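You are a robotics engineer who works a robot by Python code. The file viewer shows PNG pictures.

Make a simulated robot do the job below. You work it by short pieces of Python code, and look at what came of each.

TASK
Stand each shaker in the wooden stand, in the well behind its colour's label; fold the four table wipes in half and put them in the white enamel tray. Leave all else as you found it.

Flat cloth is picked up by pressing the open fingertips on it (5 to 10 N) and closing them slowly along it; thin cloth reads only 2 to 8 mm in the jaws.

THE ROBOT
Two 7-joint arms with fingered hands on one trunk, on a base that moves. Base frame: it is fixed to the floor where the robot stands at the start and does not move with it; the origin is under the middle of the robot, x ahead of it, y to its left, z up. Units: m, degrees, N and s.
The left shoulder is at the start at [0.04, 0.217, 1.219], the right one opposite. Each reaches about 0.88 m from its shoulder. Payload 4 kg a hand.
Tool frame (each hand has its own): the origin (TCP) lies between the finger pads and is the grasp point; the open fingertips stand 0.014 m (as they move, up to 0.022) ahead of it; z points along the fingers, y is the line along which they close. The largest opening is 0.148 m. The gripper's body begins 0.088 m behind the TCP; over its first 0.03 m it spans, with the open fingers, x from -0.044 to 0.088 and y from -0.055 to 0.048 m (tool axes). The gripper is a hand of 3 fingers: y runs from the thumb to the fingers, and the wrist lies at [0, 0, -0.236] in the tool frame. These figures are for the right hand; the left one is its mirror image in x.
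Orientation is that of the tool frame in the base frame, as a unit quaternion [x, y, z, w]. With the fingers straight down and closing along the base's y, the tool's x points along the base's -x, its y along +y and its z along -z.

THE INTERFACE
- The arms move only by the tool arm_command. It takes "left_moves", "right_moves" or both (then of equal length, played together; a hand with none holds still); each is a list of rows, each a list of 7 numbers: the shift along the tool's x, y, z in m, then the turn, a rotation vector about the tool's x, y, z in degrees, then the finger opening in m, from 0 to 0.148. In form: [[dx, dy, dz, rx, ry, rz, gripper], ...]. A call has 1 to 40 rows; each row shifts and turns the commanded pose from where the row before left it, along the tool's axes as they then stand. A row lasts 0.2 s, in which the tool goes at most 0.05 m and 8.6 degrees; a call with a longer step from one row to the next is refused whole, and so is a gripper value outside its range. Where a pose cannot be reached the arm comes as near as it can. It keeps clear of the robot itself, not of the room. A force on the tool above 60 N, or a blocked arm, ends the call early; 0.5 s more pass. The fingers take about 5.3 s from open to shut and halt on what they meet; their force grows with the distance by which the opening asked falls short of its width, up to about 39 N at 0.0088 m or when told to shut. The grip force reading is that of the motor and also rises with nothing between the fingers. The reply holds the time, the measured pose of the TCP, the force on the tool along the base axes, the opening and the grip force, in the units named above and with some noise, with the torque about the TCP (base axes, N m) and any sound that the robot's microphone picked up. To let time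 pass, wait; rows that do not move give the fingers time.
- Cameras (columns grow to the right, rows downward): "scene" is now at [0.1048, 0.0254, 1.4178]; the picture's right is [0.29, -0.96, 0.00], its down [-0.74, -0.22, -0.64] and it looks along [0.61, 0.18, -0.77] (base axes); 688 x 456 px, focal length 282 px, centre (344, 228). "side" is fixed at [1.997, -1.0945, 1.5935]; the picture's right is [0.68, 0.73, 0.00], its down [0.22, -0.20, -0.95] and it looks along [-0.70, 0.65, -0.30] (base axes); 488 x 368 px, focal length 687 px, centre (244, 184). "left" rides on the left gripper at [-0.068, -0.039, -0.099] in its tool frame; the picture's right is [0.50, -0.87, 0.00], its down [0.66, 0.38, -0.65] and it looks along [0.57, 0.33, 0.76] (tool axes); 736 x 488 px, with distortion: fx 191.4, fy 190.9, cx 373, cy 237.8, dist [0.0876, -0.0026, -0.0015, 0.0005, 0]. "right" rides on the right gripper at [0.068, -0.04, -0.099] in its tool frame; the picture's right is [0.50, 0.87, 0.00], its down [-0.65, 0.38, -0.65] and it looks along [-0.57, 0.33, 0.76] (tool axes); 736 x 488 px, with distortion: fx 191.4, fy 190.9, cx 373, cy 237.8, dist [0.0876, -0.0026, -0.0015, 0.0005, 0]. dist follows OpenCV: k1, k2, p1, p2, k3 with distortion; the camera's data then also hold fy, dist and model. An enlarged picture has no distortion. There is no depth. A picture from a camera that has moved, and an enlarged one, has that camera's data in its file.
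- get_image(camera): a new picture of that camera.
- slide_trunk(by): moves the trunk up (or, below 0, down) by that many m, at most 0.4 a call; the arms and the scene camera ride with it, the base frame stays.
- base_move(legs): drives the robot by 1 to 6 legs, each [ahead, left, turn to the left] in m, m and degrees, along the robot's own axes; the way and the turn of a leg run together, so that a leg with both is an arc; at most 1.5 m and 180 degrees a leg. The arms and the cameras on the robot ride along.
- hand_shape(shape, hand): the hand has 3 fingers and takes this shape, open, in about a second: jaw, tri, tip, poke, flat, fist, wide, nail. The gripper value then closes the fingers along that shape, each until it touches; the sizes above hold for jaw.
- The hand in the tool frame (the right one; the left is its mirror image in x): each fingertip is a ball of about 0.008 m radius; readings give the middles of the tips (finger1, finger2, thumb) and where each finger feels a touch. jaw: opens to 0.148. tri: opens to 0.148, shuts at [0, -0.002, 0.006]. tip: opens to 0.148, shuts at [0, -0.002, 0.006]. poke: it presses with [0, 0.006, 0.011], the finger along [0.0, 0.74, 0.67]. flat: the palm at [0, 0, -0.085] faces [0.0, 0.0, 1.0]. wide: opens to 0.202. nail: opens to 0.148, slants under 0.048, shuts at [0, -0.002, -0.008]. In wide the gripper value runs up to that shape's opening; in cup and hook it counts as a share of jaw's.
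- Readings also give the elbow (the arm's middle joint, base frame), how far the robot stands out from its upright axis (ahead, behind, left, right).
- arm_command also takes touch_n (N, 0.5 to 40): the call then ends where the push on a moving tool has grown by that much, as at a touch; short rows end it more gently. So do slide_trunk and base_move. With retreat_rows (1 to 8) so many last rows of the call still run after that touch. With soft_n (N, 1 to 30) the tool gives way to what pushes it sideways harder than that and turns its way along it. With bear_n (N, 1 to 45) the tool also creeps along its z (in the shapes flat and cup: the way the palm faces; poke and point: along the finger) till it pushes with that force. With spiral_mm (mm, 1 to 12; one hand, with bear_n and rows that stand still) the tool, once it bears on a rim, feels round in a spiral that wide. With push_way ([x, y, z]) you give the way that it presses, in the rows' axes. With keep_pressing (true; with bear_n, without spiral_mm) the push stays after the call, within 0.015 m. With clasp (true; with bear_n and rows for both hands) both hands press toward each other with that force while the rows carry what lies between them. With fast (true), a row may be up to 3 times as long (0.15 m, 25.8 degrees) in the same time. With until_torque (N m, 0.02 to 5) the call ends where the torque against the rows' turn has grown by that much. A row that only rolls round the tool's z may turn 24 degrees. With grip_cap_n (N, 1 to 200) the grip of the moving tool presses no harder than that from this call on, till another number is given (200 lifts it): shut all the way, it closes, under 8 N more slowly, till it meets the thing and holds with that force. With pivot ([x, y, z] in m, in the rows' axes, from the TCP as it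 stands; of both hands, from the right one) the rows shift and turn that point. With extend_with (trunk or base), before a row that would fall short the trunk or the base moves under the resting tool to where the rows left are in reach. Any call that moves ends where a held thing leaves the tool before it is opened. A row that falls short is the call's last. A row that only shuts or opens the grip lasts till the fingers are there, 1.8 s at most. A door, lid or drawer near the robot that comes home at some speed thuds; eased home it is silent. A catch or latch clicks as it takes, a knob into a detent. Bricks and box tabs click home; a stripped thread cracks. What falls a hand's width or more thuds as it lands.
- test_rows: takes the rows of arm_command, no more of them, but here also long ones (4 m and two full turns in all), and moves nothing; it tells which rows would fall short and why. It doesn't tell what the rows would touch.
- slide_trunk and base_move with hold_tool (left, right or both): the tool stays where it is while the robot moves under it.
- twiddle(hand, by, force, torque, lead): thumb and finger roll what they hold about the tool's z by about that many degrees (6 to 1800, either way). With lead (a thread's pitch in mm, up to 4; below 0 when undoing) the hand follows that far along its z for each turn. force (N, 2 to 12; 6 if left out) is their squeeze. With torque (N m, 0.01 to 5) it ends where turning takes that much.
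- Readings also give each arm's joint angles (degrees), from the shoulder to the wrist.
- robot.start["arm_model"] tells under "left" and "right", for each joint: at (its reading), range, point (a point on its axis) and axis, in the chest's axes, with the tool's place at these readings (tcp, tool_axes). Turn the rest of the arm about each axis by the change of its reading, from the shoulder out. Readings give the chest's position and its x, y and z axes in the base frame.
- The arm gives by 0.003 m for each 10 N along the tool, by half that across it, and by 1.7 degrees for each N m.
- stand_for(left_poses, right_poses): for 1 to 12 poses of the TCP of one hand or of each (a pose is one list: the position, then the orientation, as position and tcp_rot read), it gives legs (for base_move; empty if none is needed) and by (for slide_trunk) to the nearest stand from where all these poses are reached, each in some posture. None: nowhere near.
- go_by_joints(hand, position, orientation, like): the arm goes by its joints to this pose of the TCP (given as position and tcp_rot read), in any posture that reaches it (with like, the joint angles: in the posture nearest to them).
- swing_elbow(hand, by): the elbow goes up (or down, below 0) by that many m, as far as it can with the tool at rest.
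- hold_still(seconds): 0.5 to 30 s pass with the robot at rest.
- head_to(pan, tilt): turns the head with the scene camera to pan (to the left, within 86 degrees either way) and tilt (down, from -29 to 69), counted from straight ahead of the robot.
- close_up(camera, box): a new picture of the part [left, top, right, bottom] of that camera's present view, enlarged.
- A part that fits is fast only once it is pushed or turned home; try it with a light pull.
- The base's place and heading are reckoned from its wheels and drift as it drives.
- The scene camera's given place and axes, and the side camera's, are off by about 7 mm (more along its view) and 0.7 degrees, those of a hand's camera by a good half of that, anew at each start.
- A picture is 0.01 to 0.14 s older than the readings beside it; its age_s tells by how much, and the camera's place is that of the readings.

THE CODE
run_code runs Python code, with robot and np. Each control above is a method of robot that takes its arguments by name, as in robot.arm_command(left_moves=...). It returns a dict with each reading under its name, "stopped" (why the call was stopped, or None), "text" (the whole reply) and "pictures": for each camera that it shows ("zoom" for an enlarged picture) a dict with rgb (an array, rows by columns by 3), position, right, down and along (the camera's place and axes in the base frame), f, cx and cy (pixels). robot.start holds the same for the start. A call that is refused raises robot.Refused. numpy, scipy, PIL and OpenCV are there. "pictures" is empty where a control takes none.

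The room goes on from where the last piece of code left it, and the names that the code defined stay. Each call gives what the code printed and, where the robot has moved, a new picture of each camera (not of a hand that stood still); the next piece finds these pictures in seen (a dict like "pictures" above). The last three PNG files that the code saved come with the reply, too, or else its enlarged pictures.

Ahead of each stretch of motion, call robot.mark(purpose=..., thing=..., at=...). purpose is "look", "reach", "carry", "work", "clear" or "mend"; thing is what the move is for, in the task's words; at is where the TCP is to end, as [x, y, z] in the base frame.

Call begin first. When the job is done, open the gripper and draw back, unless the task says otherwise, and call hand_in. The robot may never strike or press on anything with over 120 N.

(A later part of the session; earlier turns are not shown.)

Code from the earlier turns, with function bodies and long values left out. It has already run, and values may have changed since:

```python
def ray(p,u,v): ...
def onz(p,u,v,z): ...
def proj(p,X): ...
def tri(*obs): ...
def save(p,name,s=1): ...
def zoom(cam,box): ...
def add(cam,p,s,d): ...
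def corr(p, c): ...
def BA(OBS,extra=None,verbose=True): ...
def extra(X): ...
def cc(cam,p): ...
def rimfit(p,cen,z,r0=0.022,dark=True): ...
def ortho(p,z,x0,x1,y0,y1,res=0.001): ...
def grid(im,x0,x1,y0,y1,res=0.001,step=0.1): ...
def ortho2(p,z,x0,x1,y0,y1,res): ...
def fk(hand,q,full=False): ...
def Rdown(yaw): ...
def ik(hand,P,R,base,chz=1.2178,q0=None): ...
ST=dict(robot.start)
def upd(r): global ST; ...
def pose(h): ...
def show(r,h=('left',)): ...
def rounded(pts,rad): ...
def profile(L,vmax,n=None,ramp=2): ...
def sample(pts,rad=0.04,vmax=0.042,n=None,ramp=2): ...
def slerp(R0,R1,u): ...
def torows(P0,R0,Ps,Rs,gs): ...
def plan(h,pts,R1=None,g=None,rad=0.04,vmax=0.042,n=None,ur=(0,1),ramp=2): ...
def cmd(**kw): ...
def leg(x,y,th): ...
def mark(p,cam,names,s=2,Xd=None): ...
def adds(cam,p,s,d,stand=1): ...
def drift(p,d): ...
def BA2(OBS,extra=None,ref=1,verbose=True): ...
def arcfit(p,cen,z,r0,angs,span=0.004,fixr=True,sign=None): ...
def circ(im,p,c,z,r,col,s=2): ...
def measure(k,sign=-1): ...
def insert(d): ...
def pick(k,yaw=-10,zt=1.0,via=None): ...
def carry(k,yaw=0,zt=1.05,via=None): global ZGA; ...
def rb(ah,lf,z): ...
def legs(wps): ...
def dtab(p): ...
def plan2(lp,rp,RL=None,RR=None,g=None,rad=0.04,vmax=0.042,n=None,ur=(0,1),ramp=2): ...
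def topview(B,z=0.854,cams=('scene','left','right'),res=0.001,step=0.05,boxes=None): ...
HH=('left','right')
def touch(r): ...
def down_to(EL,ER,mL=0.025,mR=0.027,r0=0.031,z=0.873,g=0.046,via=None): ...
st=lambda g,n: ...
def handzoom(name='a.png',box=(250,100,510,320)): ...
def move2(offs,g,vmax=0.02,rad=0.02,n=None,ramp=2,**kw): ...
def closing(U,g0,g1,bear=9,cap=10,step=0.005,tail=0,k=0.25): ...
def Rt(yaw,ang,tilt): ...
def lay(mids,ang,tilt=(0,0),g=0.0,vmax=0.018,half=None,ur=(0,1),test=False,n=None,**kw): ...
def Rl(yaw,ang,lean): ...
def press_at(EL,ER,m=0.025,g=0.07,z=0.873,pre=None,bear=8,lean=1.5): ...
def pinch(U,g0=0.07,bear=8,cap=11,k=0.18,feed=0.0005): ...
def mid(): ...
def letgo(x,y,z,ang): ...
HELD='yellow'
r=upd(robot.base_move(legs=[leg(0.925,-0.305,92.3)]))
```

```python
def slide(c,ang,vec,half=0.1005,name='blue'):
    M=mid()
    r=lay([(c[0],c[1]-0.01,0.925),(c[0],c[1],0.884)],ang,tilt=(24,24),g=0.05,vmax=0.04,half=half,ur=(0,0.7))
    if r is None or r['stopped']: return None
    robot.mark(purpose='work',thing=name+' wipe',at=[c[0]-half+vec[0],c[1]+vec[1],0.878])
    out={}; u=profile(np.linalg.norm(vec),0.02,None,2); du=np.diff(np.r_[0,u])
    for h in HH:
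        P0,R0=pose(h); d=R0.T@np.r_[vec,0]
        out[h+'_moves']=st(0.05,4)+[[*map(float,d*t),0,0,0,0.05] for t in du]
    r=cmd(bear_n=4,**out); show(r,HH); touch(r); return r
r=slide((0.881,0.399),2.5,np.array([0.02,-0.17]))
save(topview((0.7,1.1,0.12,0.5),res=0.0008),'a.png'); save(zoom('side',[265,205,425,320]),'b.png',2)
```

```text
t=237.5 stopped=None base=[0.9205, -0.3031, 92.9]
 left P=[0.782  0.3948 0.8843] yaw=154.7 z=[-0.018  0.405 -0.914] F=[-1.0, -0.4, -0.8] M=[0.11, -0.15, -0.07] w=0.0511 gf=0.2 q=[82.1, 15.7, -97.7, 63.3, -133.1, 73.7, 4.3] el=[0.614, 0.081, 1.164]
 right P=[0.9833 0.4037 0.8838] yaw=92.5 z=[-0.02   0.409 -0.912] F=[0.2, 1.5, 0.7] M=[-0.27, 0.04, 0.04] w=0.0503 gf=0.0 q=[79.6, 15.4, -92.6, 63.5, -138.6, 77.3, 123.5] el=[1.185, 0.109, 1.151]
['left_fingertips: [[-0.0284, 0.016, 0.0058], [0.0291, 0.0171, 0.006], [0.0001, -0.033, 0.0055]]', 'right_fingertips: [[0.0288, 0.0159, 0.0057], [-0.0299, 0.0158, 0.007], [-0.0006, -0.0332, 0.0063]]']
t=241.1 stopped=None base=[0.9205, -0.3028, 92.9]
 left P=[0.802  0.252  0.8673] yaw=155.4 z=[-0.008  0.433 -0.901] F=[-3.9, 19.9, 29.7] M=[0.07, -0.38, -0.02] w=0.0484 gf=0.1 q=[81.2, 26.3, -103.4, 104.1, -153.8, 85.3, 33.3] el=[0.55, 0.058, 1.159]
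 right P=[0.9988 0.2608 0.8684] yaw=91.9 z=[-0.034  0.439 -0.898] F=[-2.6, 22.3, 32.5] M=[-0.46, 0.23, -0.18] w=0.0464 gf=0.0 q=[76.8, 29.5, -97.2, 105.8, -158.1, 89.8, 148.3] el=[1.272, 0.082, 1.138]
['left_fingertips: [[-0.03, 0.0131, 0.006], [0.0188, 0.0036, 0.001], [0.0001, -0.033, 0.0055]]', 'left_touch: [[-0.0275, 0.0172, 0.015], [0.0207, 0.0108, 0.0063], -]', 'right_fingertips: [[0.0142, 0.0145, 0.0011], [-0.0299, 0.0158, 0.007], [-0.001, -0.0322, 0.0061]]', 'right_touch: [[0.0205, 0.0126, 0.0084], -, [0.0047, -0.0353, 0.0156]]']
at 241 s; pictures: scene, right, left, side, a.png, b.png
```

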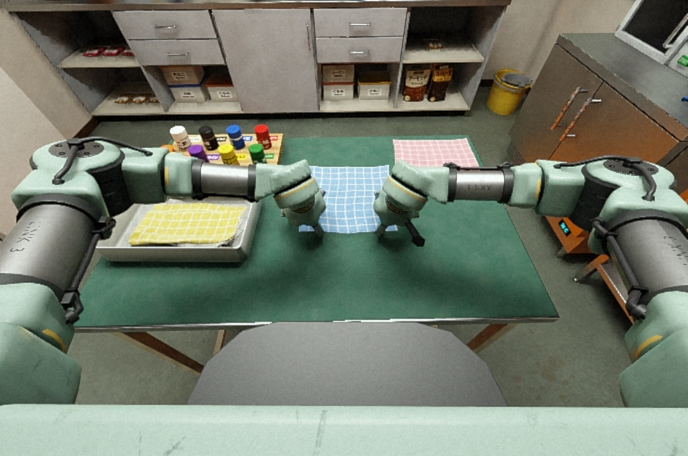

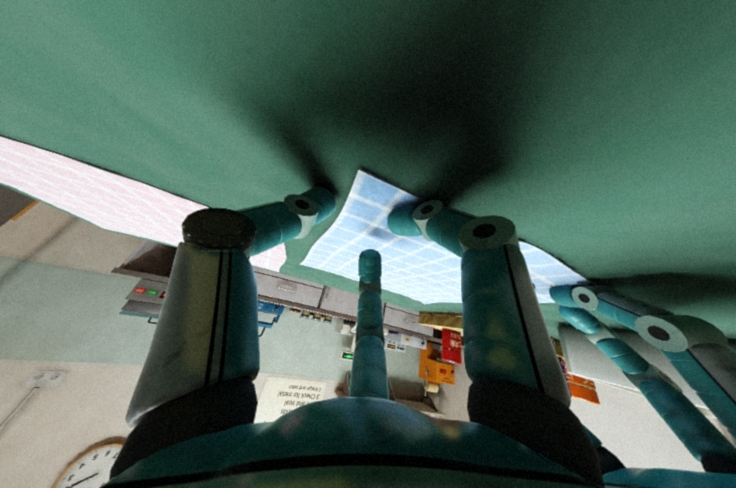

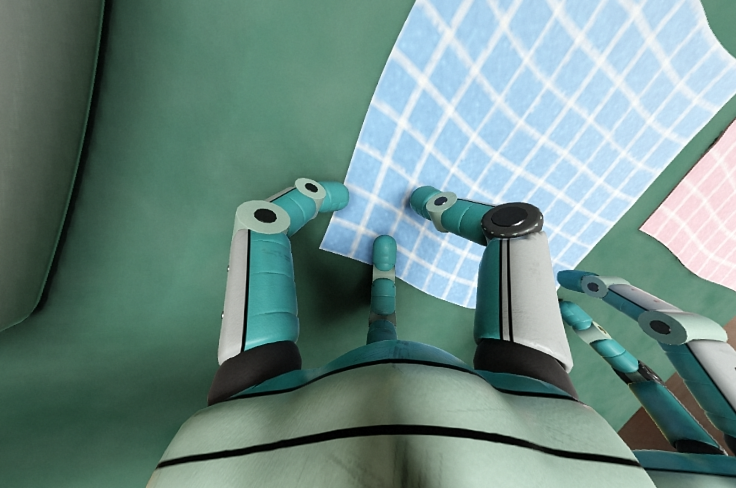

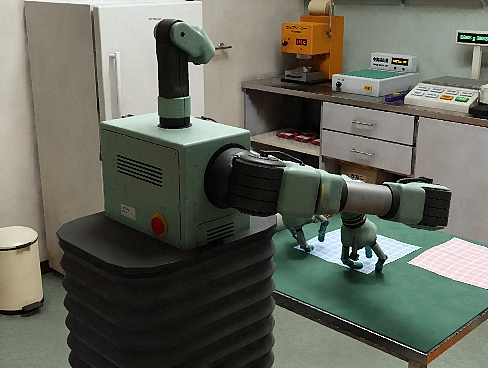

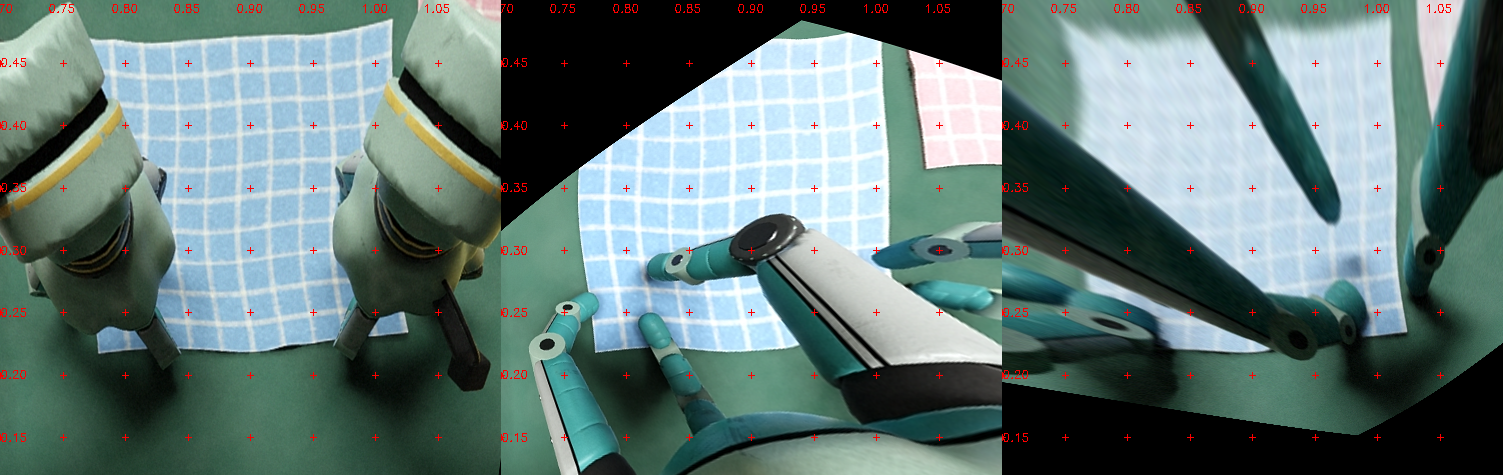

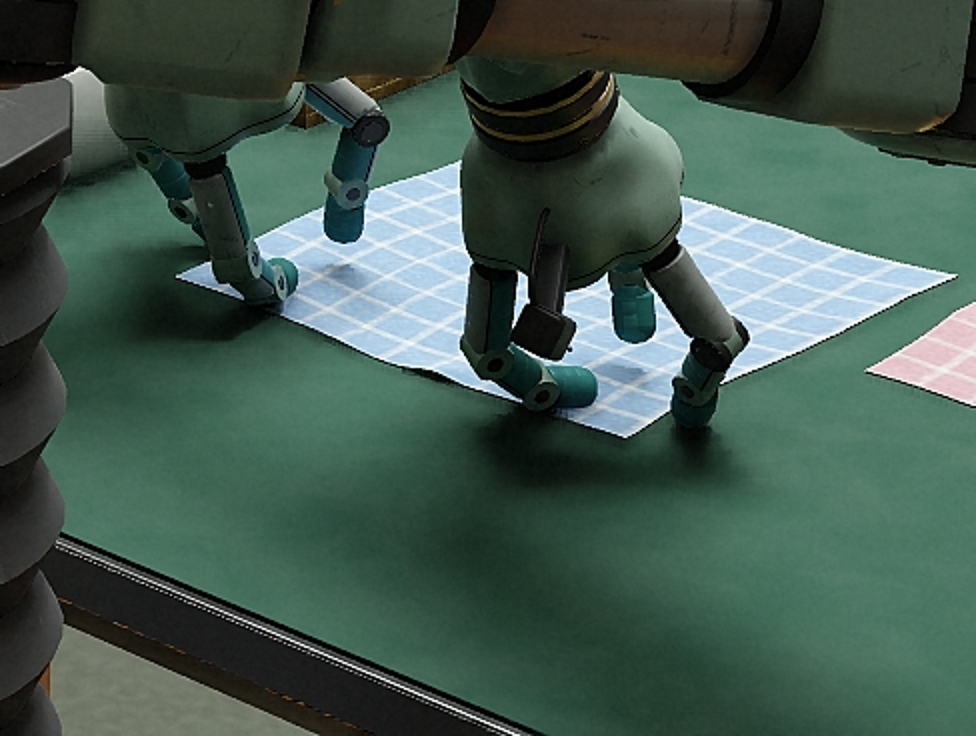

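```python
robot.mark(purpose='reach',thing='blue wipe',at=[0.767,0.331,0.868])
M=mid()
r=lay([M+[0,-0.008,0.05],(0.889,0.338,0.91)],3.2,tilt=(0,0),g=lambda t:0.05 if t<0.3 else 0.07,vmax=0.025,half=0.121,ur=(0.3,1))
save(topview((0.62,1.1,0.17,0.52),res=0.0009),'a.png')
```

```text
t=244.1 stopped=None base=[0.9205, -0.3031, 92.9]
 left P=[0.7692 0.3205 0.8897] yaw=152.9 z=[-0.012 -0.026 -1.   ] F=[-0.2, 0.7, -0.5] M=[-0.12, -0.03, 0.02] w=0.0702 gf=0.0 q=[86.2, 13.4, -101.7, 54.5, -114.0, 94.4, -17.4] el=[0.628, 0.087, 1.187]
 right P=[1.0125 0.3349 0.8884] yaw=93.1 z=[ 0.014 -0.032 -0.999] F=[1.4, 0.0, -0.4] M=[0.01, 0.21, -0.02] w=0.069 gf=0.0 q=[83.6, 13.3, -95.6, 52.5, -120.6, 98.9, 98.9] el=[1.172, 0.114, 1.174]
['left_fingertips: [[-0.0361, 0.0218, 0.0064], [0.0368, 0.0227, 0.0059], [-0.0007, -0.0428, 0.0067]]', 'right_fingertips: [[0.0384, 0.0202, 0.0074], [-0.0366, 0.0208, 0.0052], [0.0006, -0.0437, 0.006]]']
at 244 s; pictures: scene, right, left, side, a.png
```

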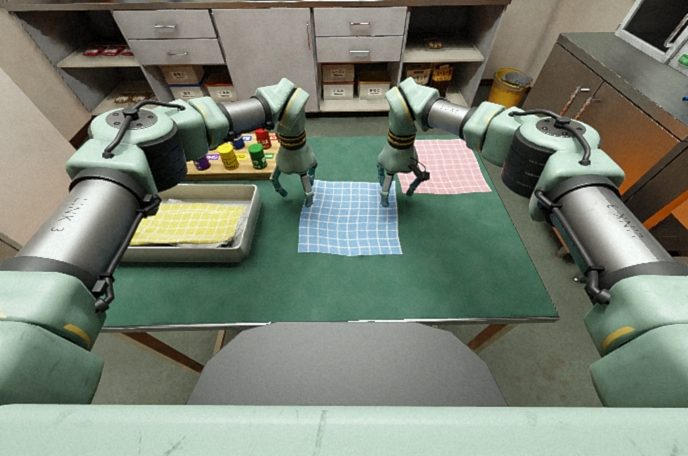

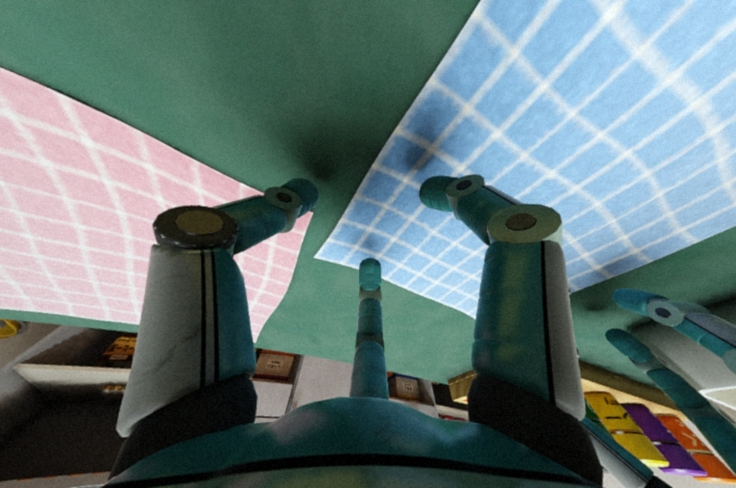

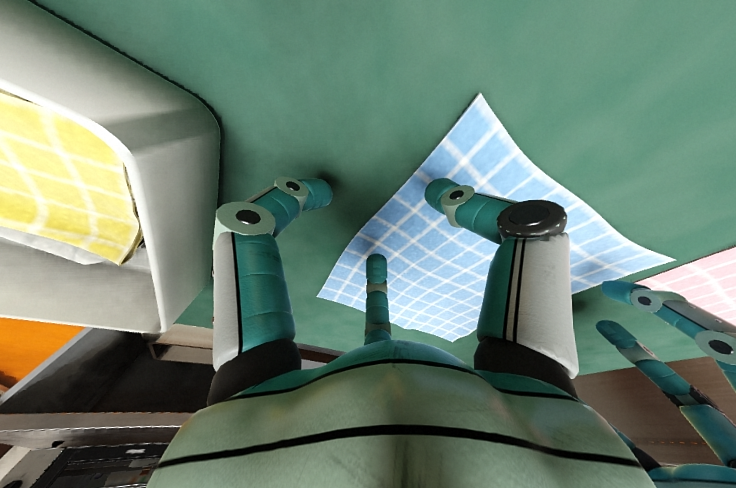

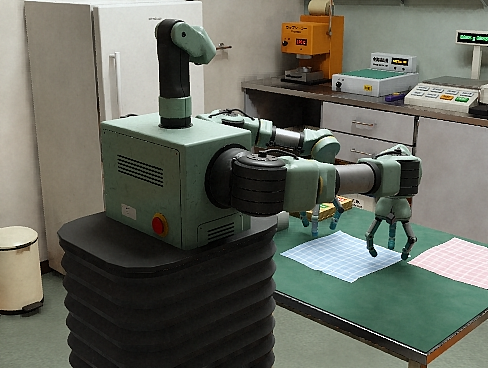

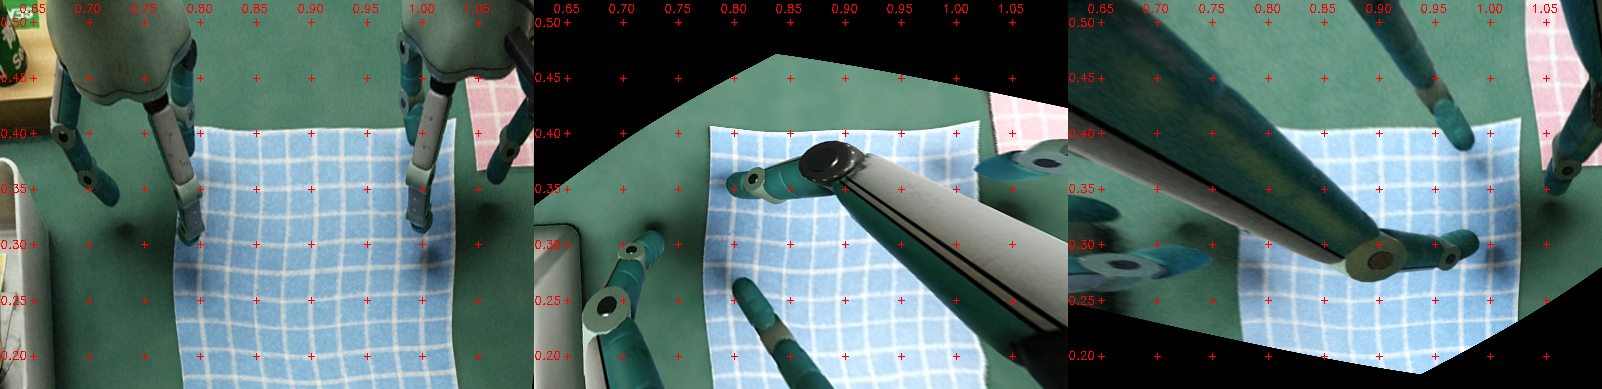

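```python
save(topview((0.7,1.1,0.1,0.46),res=0.0008),'a.png')
```

```text
at 244 s; pictures: a.png
```

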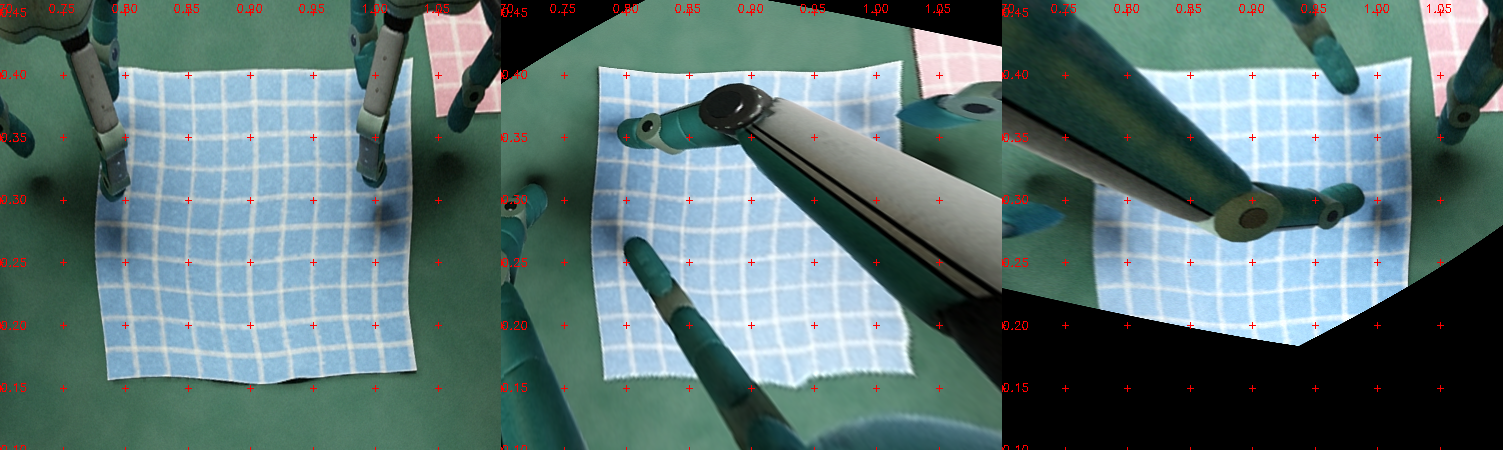

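```python
def press_at(EL,ER,m=0.025,g=0.07,z=0.873,bear=8,lean=1.5,up=0.025):
    r0=g/2+0.008; EL=np.array(EL);ER=np.array(ER); u=(ER-EL)/np.linalg.norm(ER-EL); ang=np.degrees(np.arctan2(u[1],u[0]))
    PL=EL+u*(m-r0/2); PR=ER-u*(m-r0/2)
    a,b=plan2([[*PL,z+up],[*PL,z]],[[*PR,z+up],[*PR,z]],Rl(150,ang,lean),Rl(90,ang,-lean),g=g,rad=0.025,vmax=0.025,ur=(0,0.7))
    t=robot.test_rows(left_moves=a,right_moves=b)['text']
    if not t.startswith('every'): print(t); return None
    r=cmd(left_moves=a,right_moves=b); show(r,HH)
    if max(np.linalg.norm(pose('left')[0][:2]-PL),np.linalg.norm(pose('right')[0][:2]-PR))>0.004: print('off',PL,PR); return None
    r=cmd(left_moves=st(g,4),right_moves=st(g,4),bear_n=bear); show(r,HH); touch(r)
    return u
robot.mark(purpose='reach',thing='blue wipe',at=[0.777,0.269,0.868])
U=press_at((0.773,0.270),(1.027,0.281),up=0.016)
if U is not None:
    robot.mark(purpose='work',thing='blue wipe',at=[0.789,0.27,0.866])
    r=pinch(U)
    handzoom(); save(topview((0.7,1.1,0.1,0.46),res=0.0008),'b.png'); save(zoom('side',[265,205,425,320]),'c.png',2)
```

```text
t=245.4 stopped=None base=[0.9205, -0.3031, 92.9]
 left P=[0.7764 0.2695 0.8733] yaw=152.4 z=[-0.024 -0.004 -1.   ] F=[0.0, 0.3, 0.2] M=[-0.03, 0.01, 0.02] w=0.0702 gf=0.0 q=[85.3, 20.0, -102.1, 74.7, -118.9, 91.6, -2.3] el=[0.588, 0.076, 1.182]
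 right P=[1.024  0.2803 0.873 ] yaw=92.6 z=[ 0.034 -0.002 -0.999] F=[0.4, 0.8, 0.2] M=[-0.12, 0.06, 0.01] w=0.069 gf=0.1 q=[81.9, 22.5, -95.8, 76.0, -125.9, 97.3, 115.3] el=[1.23, 0.102, 1.165]
t=246.8 stopped=None base=[0.9205, -0.3031, 92.9]
 left P=[0.7769 0.2693 0.8679] yaw=152.3 z=[-0.016 -0.004 -1.   ] F=[-1.0, -0.2, 11.3] M=[-0.21, -0.32, 0.02] w=0.0706 gf=0.1 q=[84.4, 19.7, -101.8, 73.3, -118.6, 90.9, -3.0] el=[0.589, 0.076, 1.177]
 right P=[1.0239 0.28   0.8686] yaw=92.8 z=[ 0.027 -0.001 -1.   ] F=[1.5, 0.7, 7.0] M=[-0.18, 0.36, 0.0] w=0.0698 gf=0.1 q=[81.2, 22.3, -95.6, 75.0, -125.8, 96.5, 114.8] el=[1.229, 0.101, 1.161]
['left_fingertips: [[-0.0361, 0.0218, 0.0064], [0.0364, 0.0219, 0.0052], [0.0001, -0.0427, 0.0054]]', 'right_fingertips: [[0.0379, 0.022, 0.006], [-0.0378, 0.0209, 0.0056], [0.0006, -0.0437, 0.006]]']
t=252.8 stopped=None base=[0.9205, -0.303, 92.9]
 left P=[0.7883 0.2721 0.8656] yaw=152.6 z=[-0.026  0.002 -1.   ] F=[-2.0, 3.6, 8.0] M=[-0.08, -0.02, 0.03] w=0.0148 gf=11.1 q=[84.3, 17.9, -102.1, 72.4, -119.2, 90.9, -1.7] el=[0.601, 0.079, 1.176]
 right P=[1.0128 0.2799 0.865 ] yaw=92.5 z=[ 0.032  0.002 -0.999] F=[3.3, 1.0, 9.2] M=[-0.04, 0.08, -0.01] w=0.0117 gf=11.1 q=[81.0, 20.7, -95.8, 74.3, -126.4, 96.6, 115.9] el=[1.218, 0.104, 1.159]
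['left_fingertips: [[-0.0081, 0.0048, 0.0033], [0.0084, 0.0042, 0.0033], [0.0005, -0.0103, 0.0033]]', 'right_fingertips: [[0.005, 0.0015, 0.0016], [-0.0087, 0.0061, 0.0033], [0.0001, -0.0077, 0.0047]]']
at 253 s; pictures: scene, right, left, side, a.png, b.png, c.png
```

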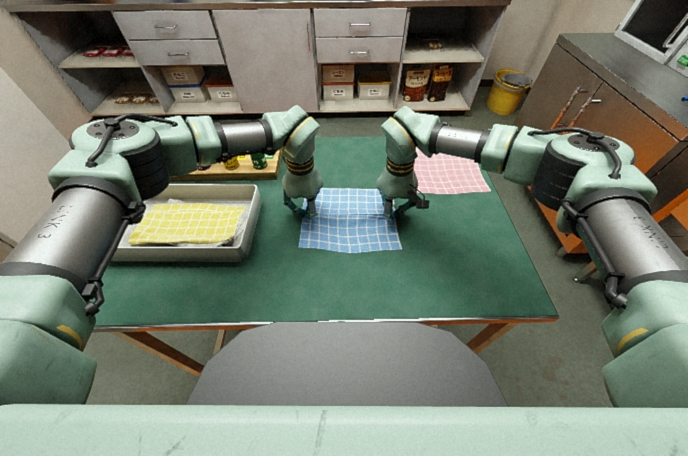

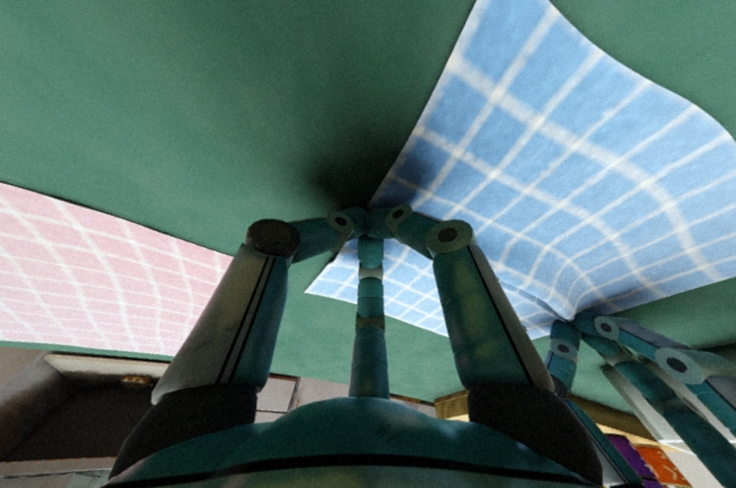

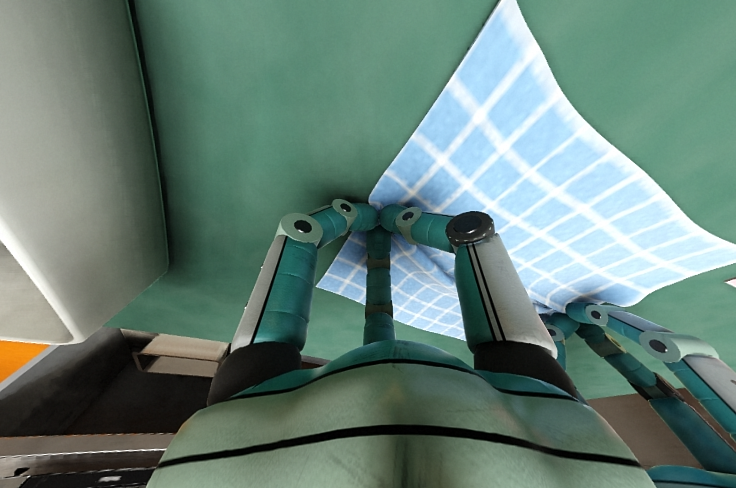

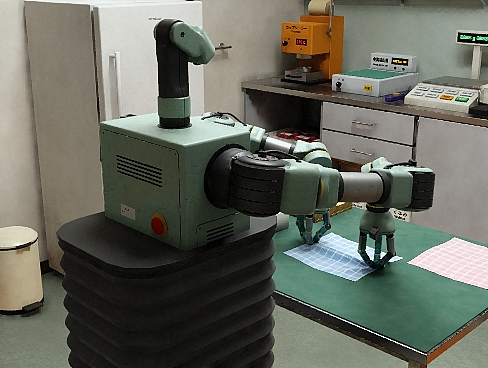

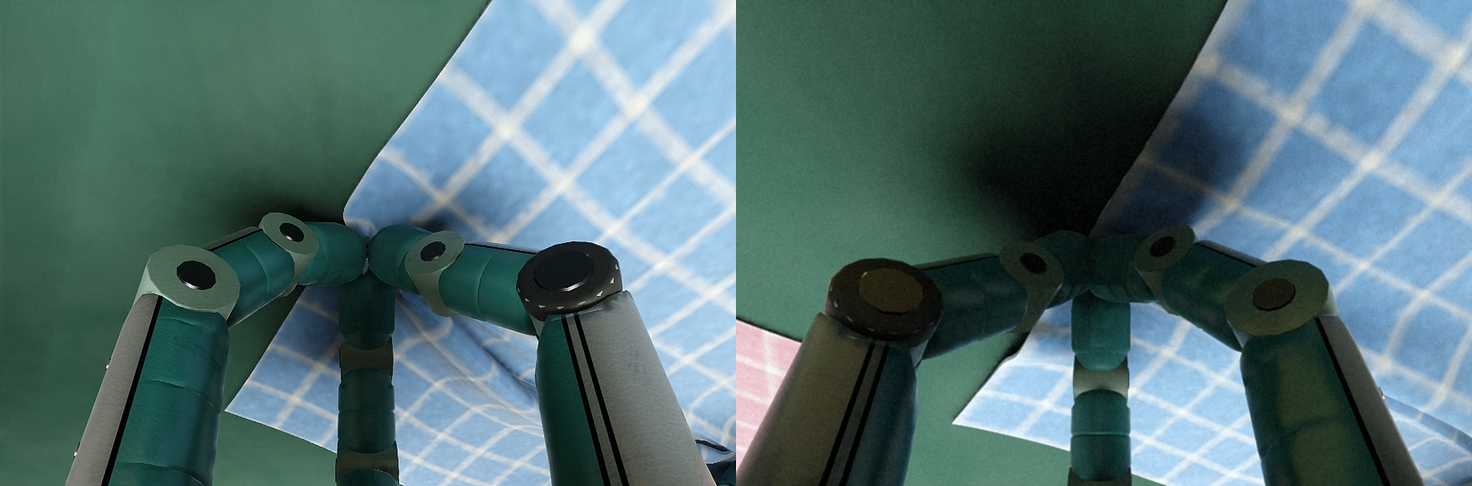

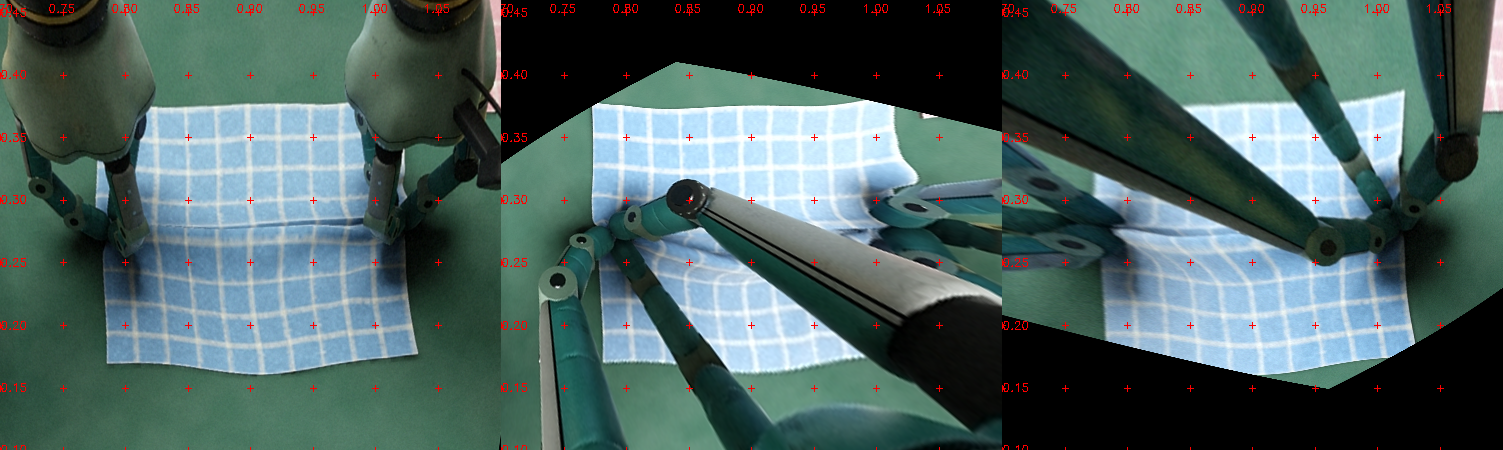

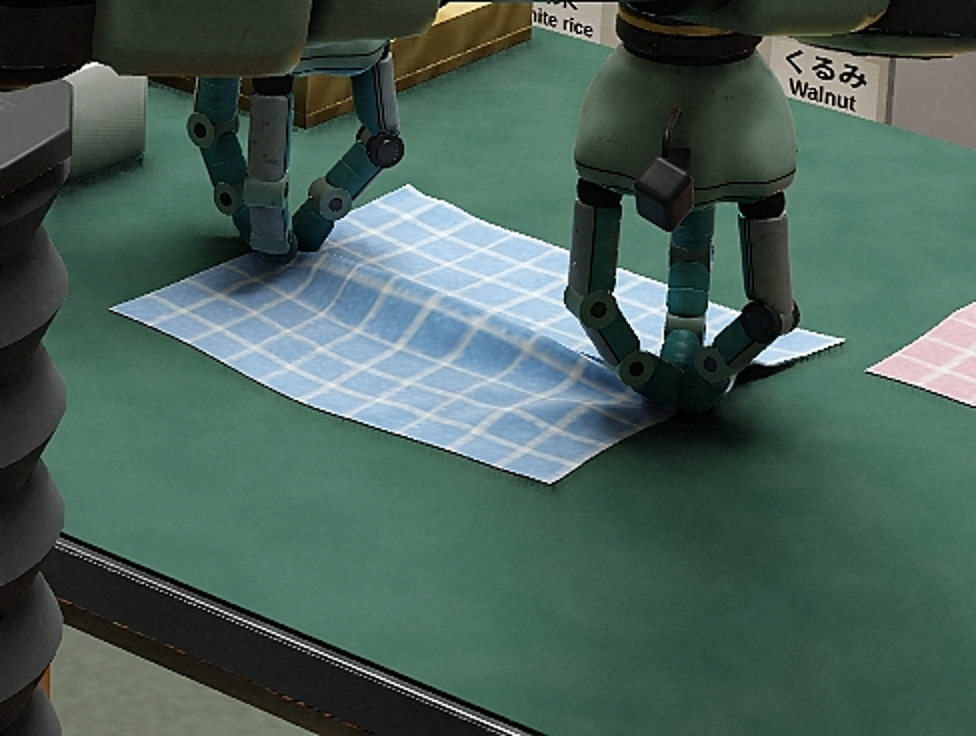

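```python
r=move2([[0,0,0.035]],0.0,vmax=0.008,ramp=3)
handzoom(box=(200,60,560,340)); save(zoom('side',[275,205,415,300]),'b.png',2); save(zoom('scene',[265,155,435,270]),'c.png',2)
```

```text
t=254.4 stopped=stopped in row 7 (right hand): the held thing left the tool; the commanded pose is now the measured one base=[0.9205, -0.3031, 92.9]
 left P=[0.7896 0.2708 0.8919] yaw=152.4 z=[-0.028 -0.005 -1.   ] F=[-0.8, 1.0, -1.2] M=[-0.17, -0.13, -0.01] w=0.0109 gf=11.3 q=[87.3, 18.4, -102.0, 74.5, -118.0, 93.4, -2.0] el=[0.597, 0.08, 1.194]
 right P=[1.0122 0.2789 0.8922] yaw=92.6 z=[ 0.033 -0.004 -0.999] F=[0.5, 0.2, 0.0] M=[-0.02, 0.08, -0.01] w=0.0047 gf=0.0 q=[83.9, 21.4, -95.6, 76.5, -125.3, 99.3, 115.6] el=[1.223, 0.105, 1.177]
['left_fingertips: [[-0.0081, 0.0048, 0.0033], [0.0075, 0.003, 0.0043], [0.0006, -0.0093, 0.0045]]', 'right_fingertips: [[0.0071, 0.0039, 0.0052], [-0.0102, 0.0059, 0.0055], [-0.0001, -0.0088, 0.0062]]']
at 254 s; pictures: scene, right, left, side, a.png, b.png, c.png
```

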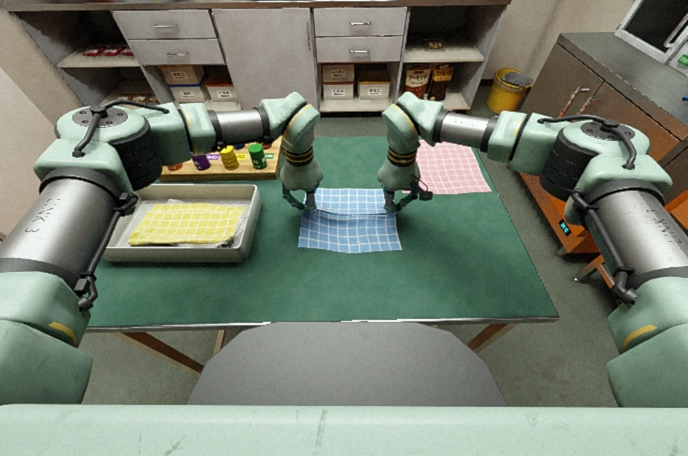

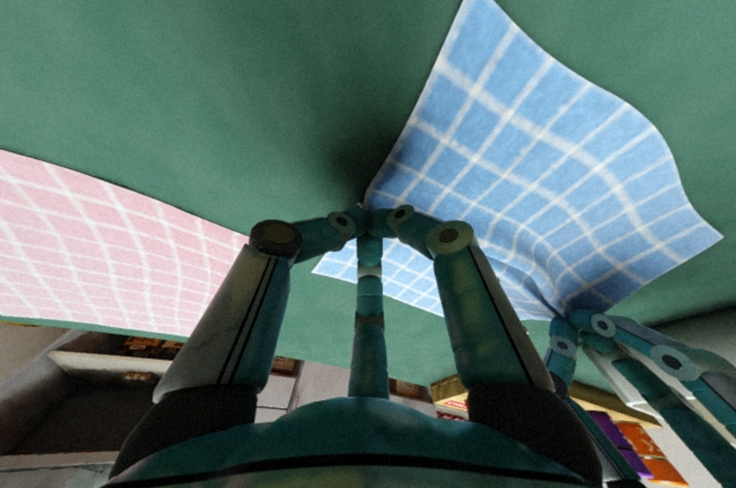

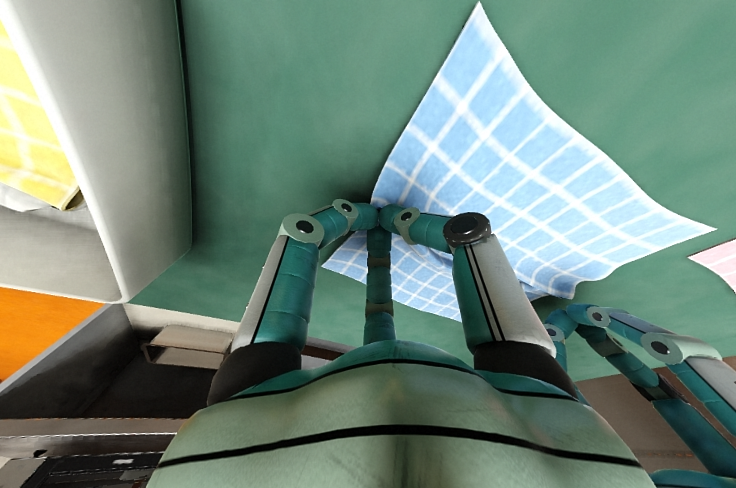

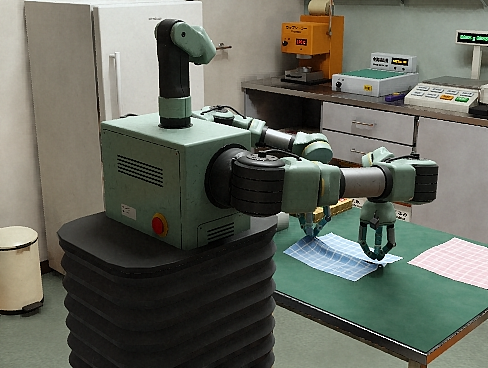

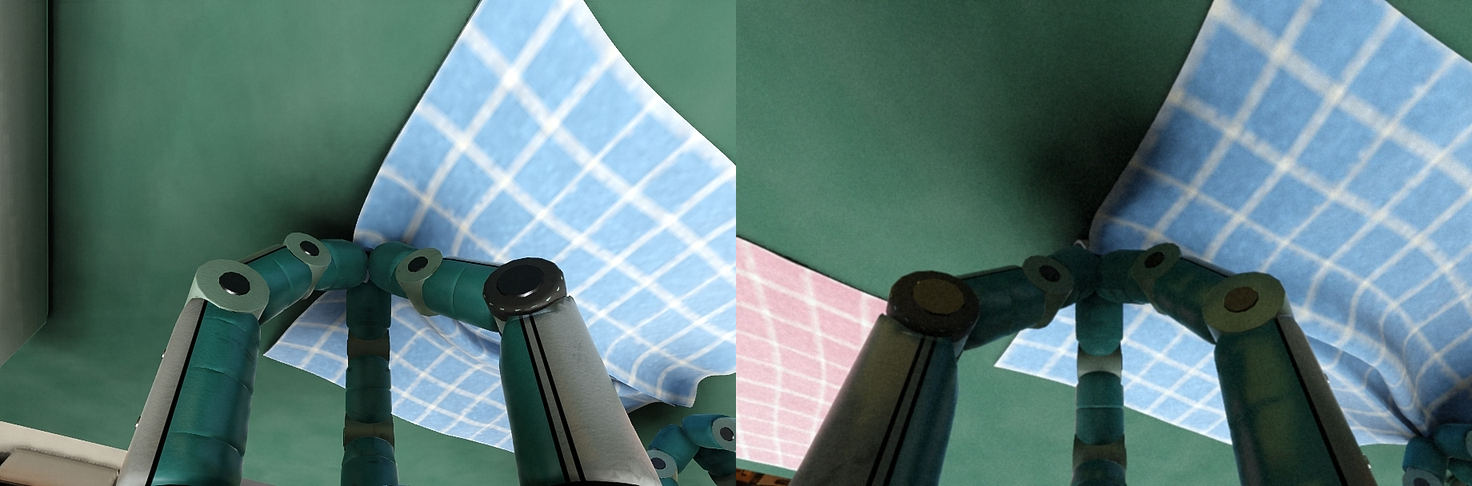

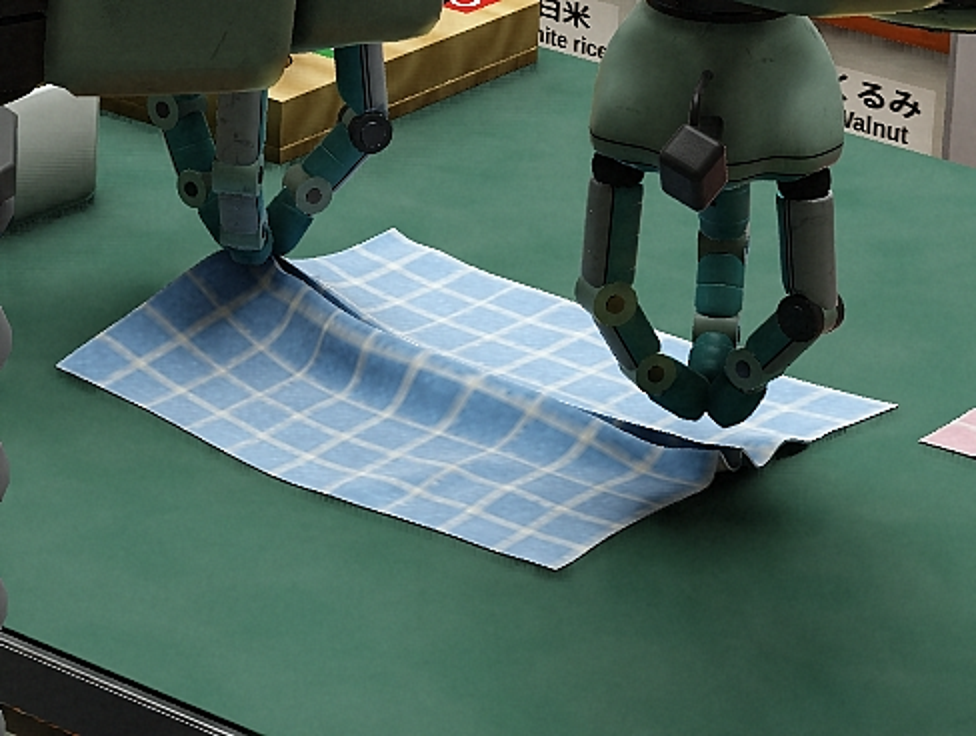

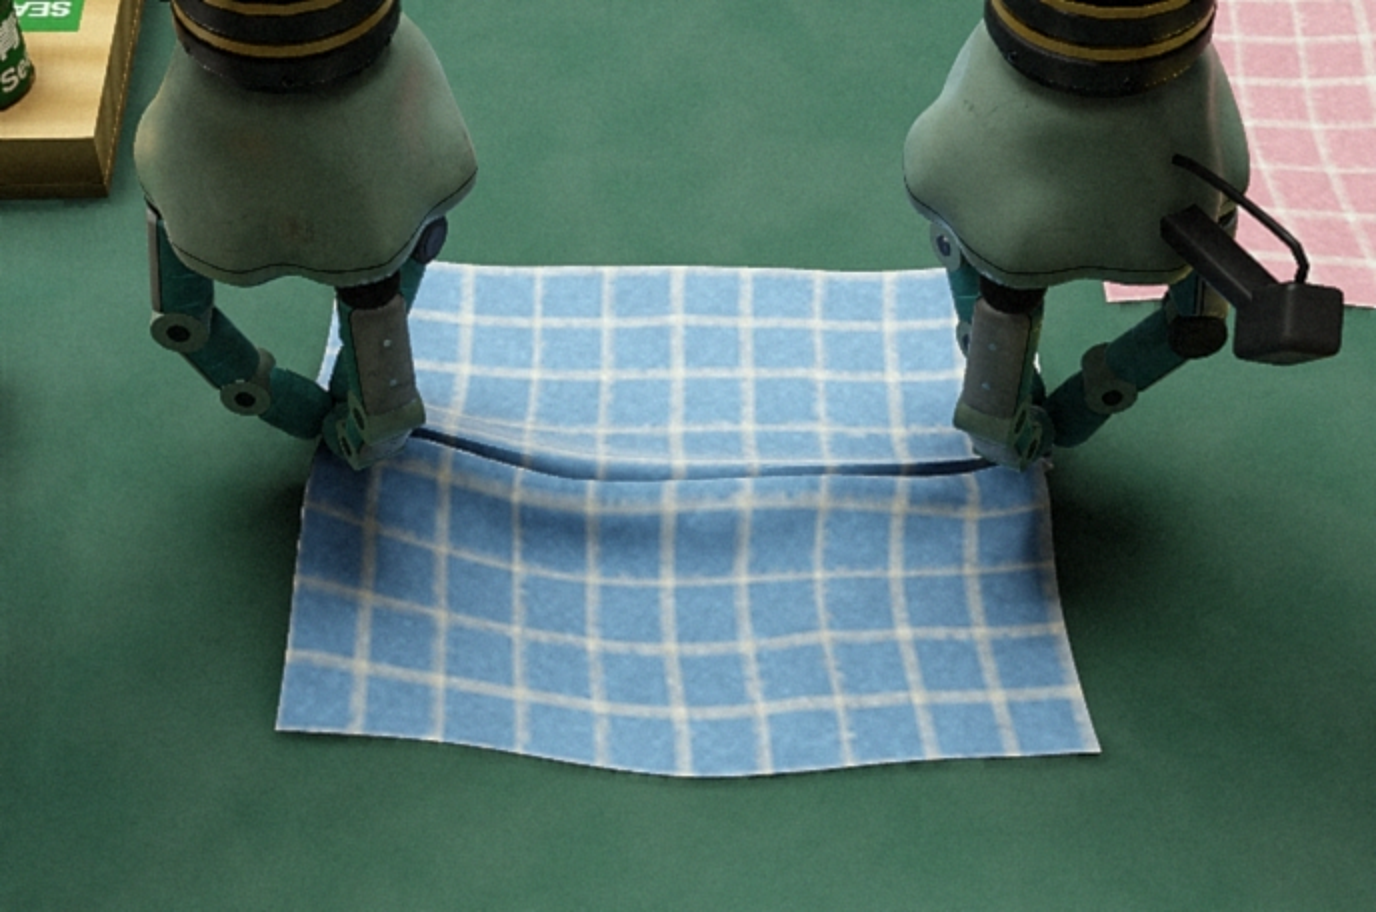

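```python
save(topview((0.70,1.35,0.05,0.65),z=0.856,cams=('scene',),res=0.0007),'a.png')
save(np.hstack([robot.get_image(camera='left')['pictures']['left']['rgb'],robot.get_image(camera='right')['pictures']['right']['rgb']]),'b.png')
save(robot.get_image(camera='scene')['pictures']['scene'],'c.png',2)
print(ST['robot x, y, heading']); 
for h in HH: print(pose(h))
```

```text
[0.9205, -0.3031, 92.9]
(array([0.7896, 0.2708, 0.8919]), array([[ 0.8863, -0.4622, -0.0281],
       [-0.4625, -0.8866, -0.0055],
       [-0.0224,  0.0178, -0.9996]]))
(array([1.0122, 0.2789, 0.8922]), array([[ 0.0452, -0.9984,  0.0326],
       [-0.999 , -0.0453, -0.0035],
       [ 0.005 , -0.0324, -0.9995]]))
at 254 s; pictures: a.png, b.png, c.png
```

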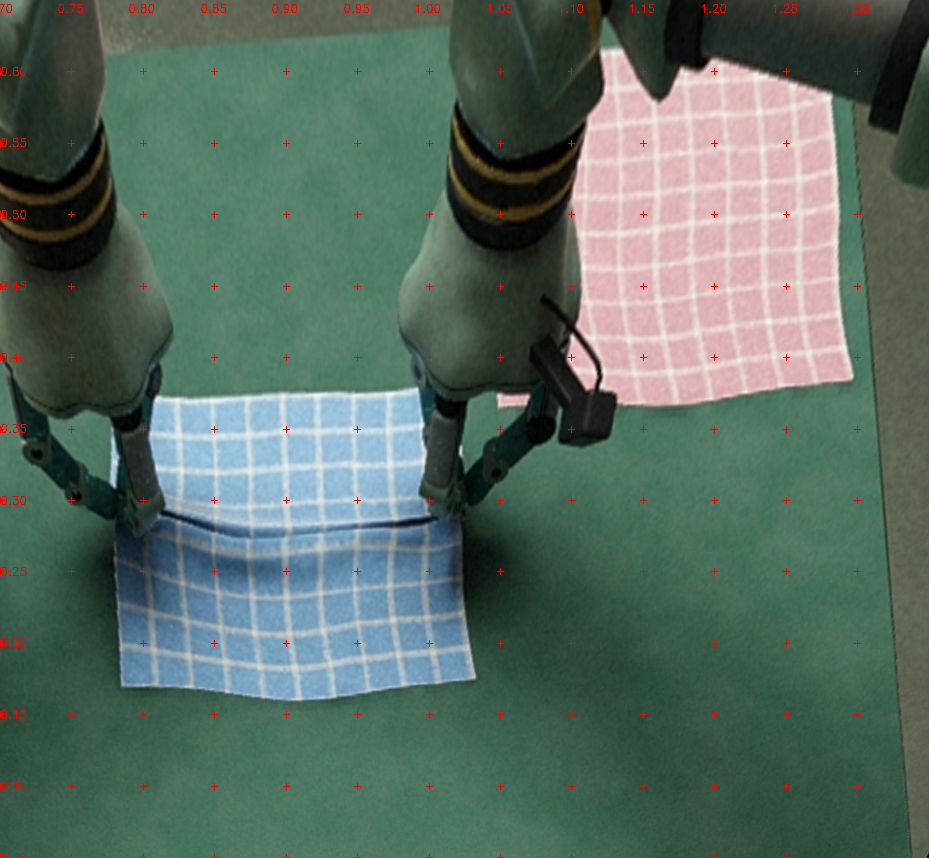

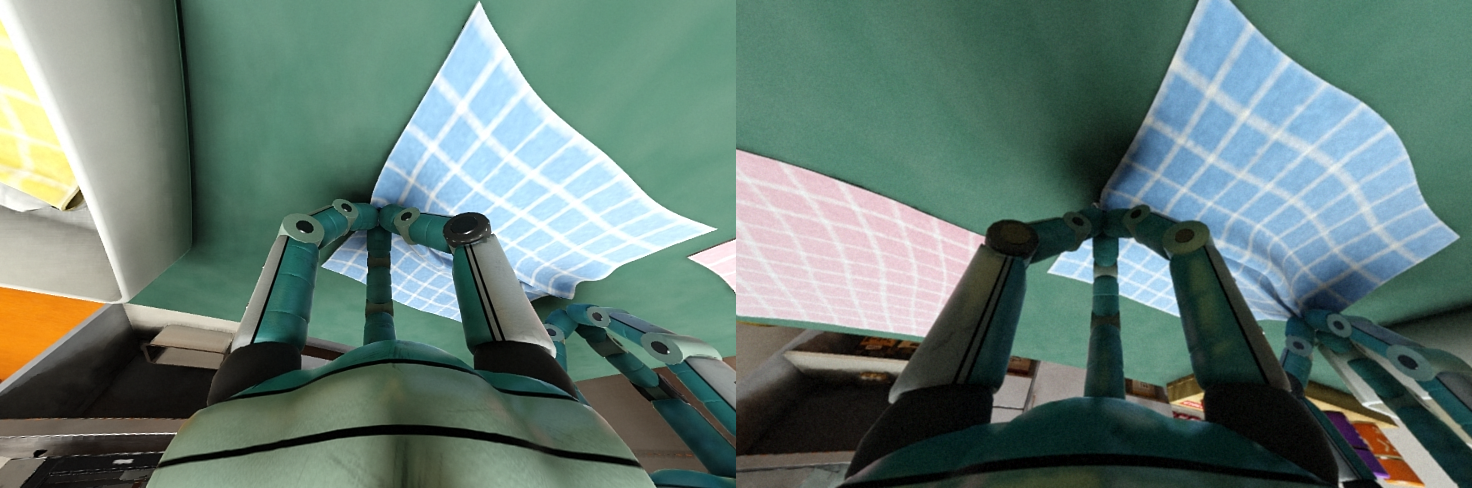

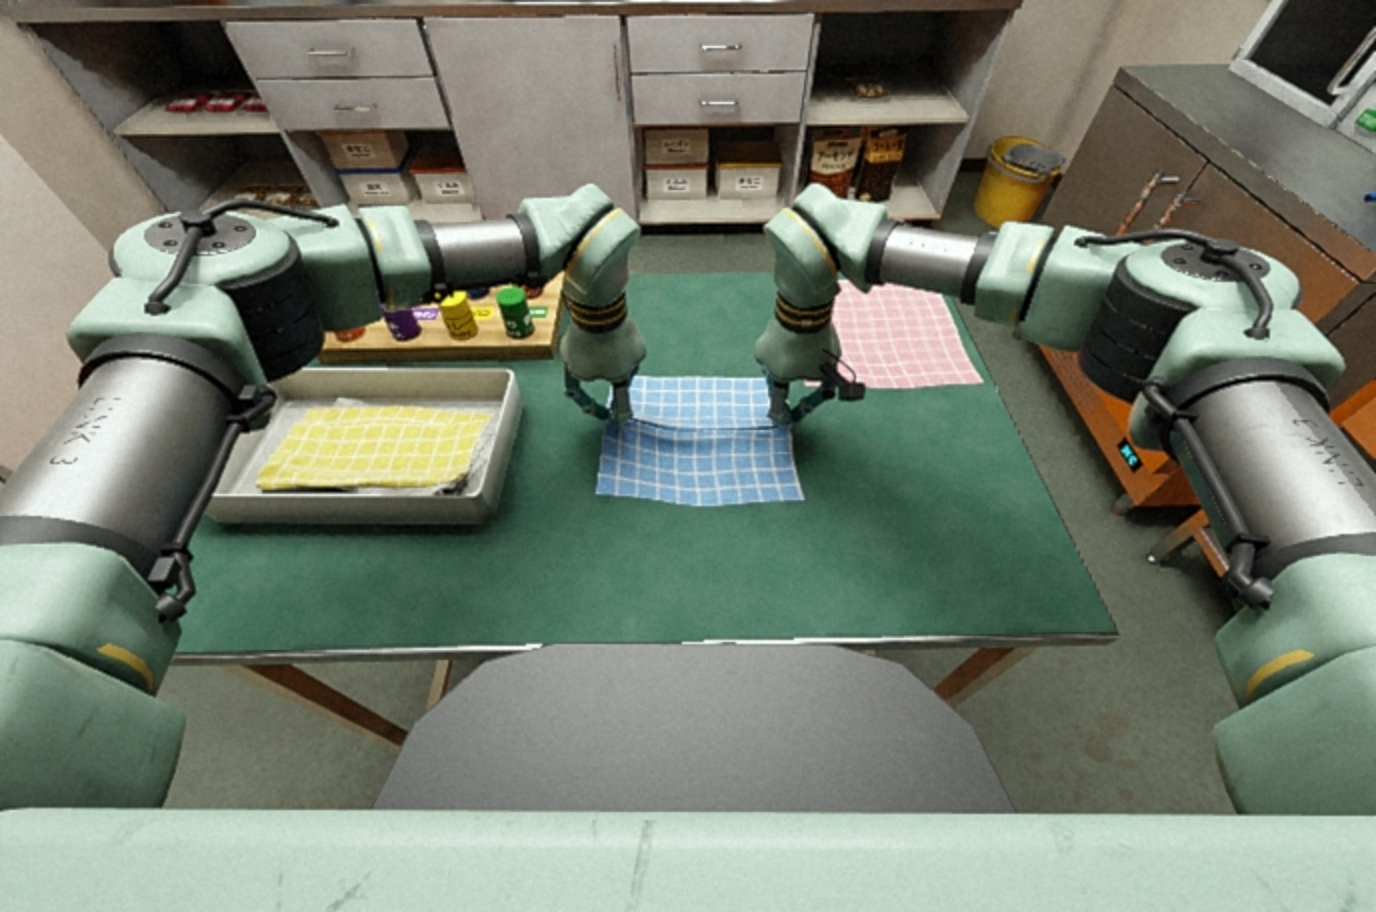

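```python
save(zoom('scene',[285,175,415,262]),'a.png')
save(zoom('right',[500,250,640,370]),'b.png')
save(np.hstack([zoom('left',[290,140,480,310])['rgb'],zoom('right',[290,140,480,310])['rgb']]),'c.png')
```

```text
at 254 s; pictures: a.png, b.png, c.png
```

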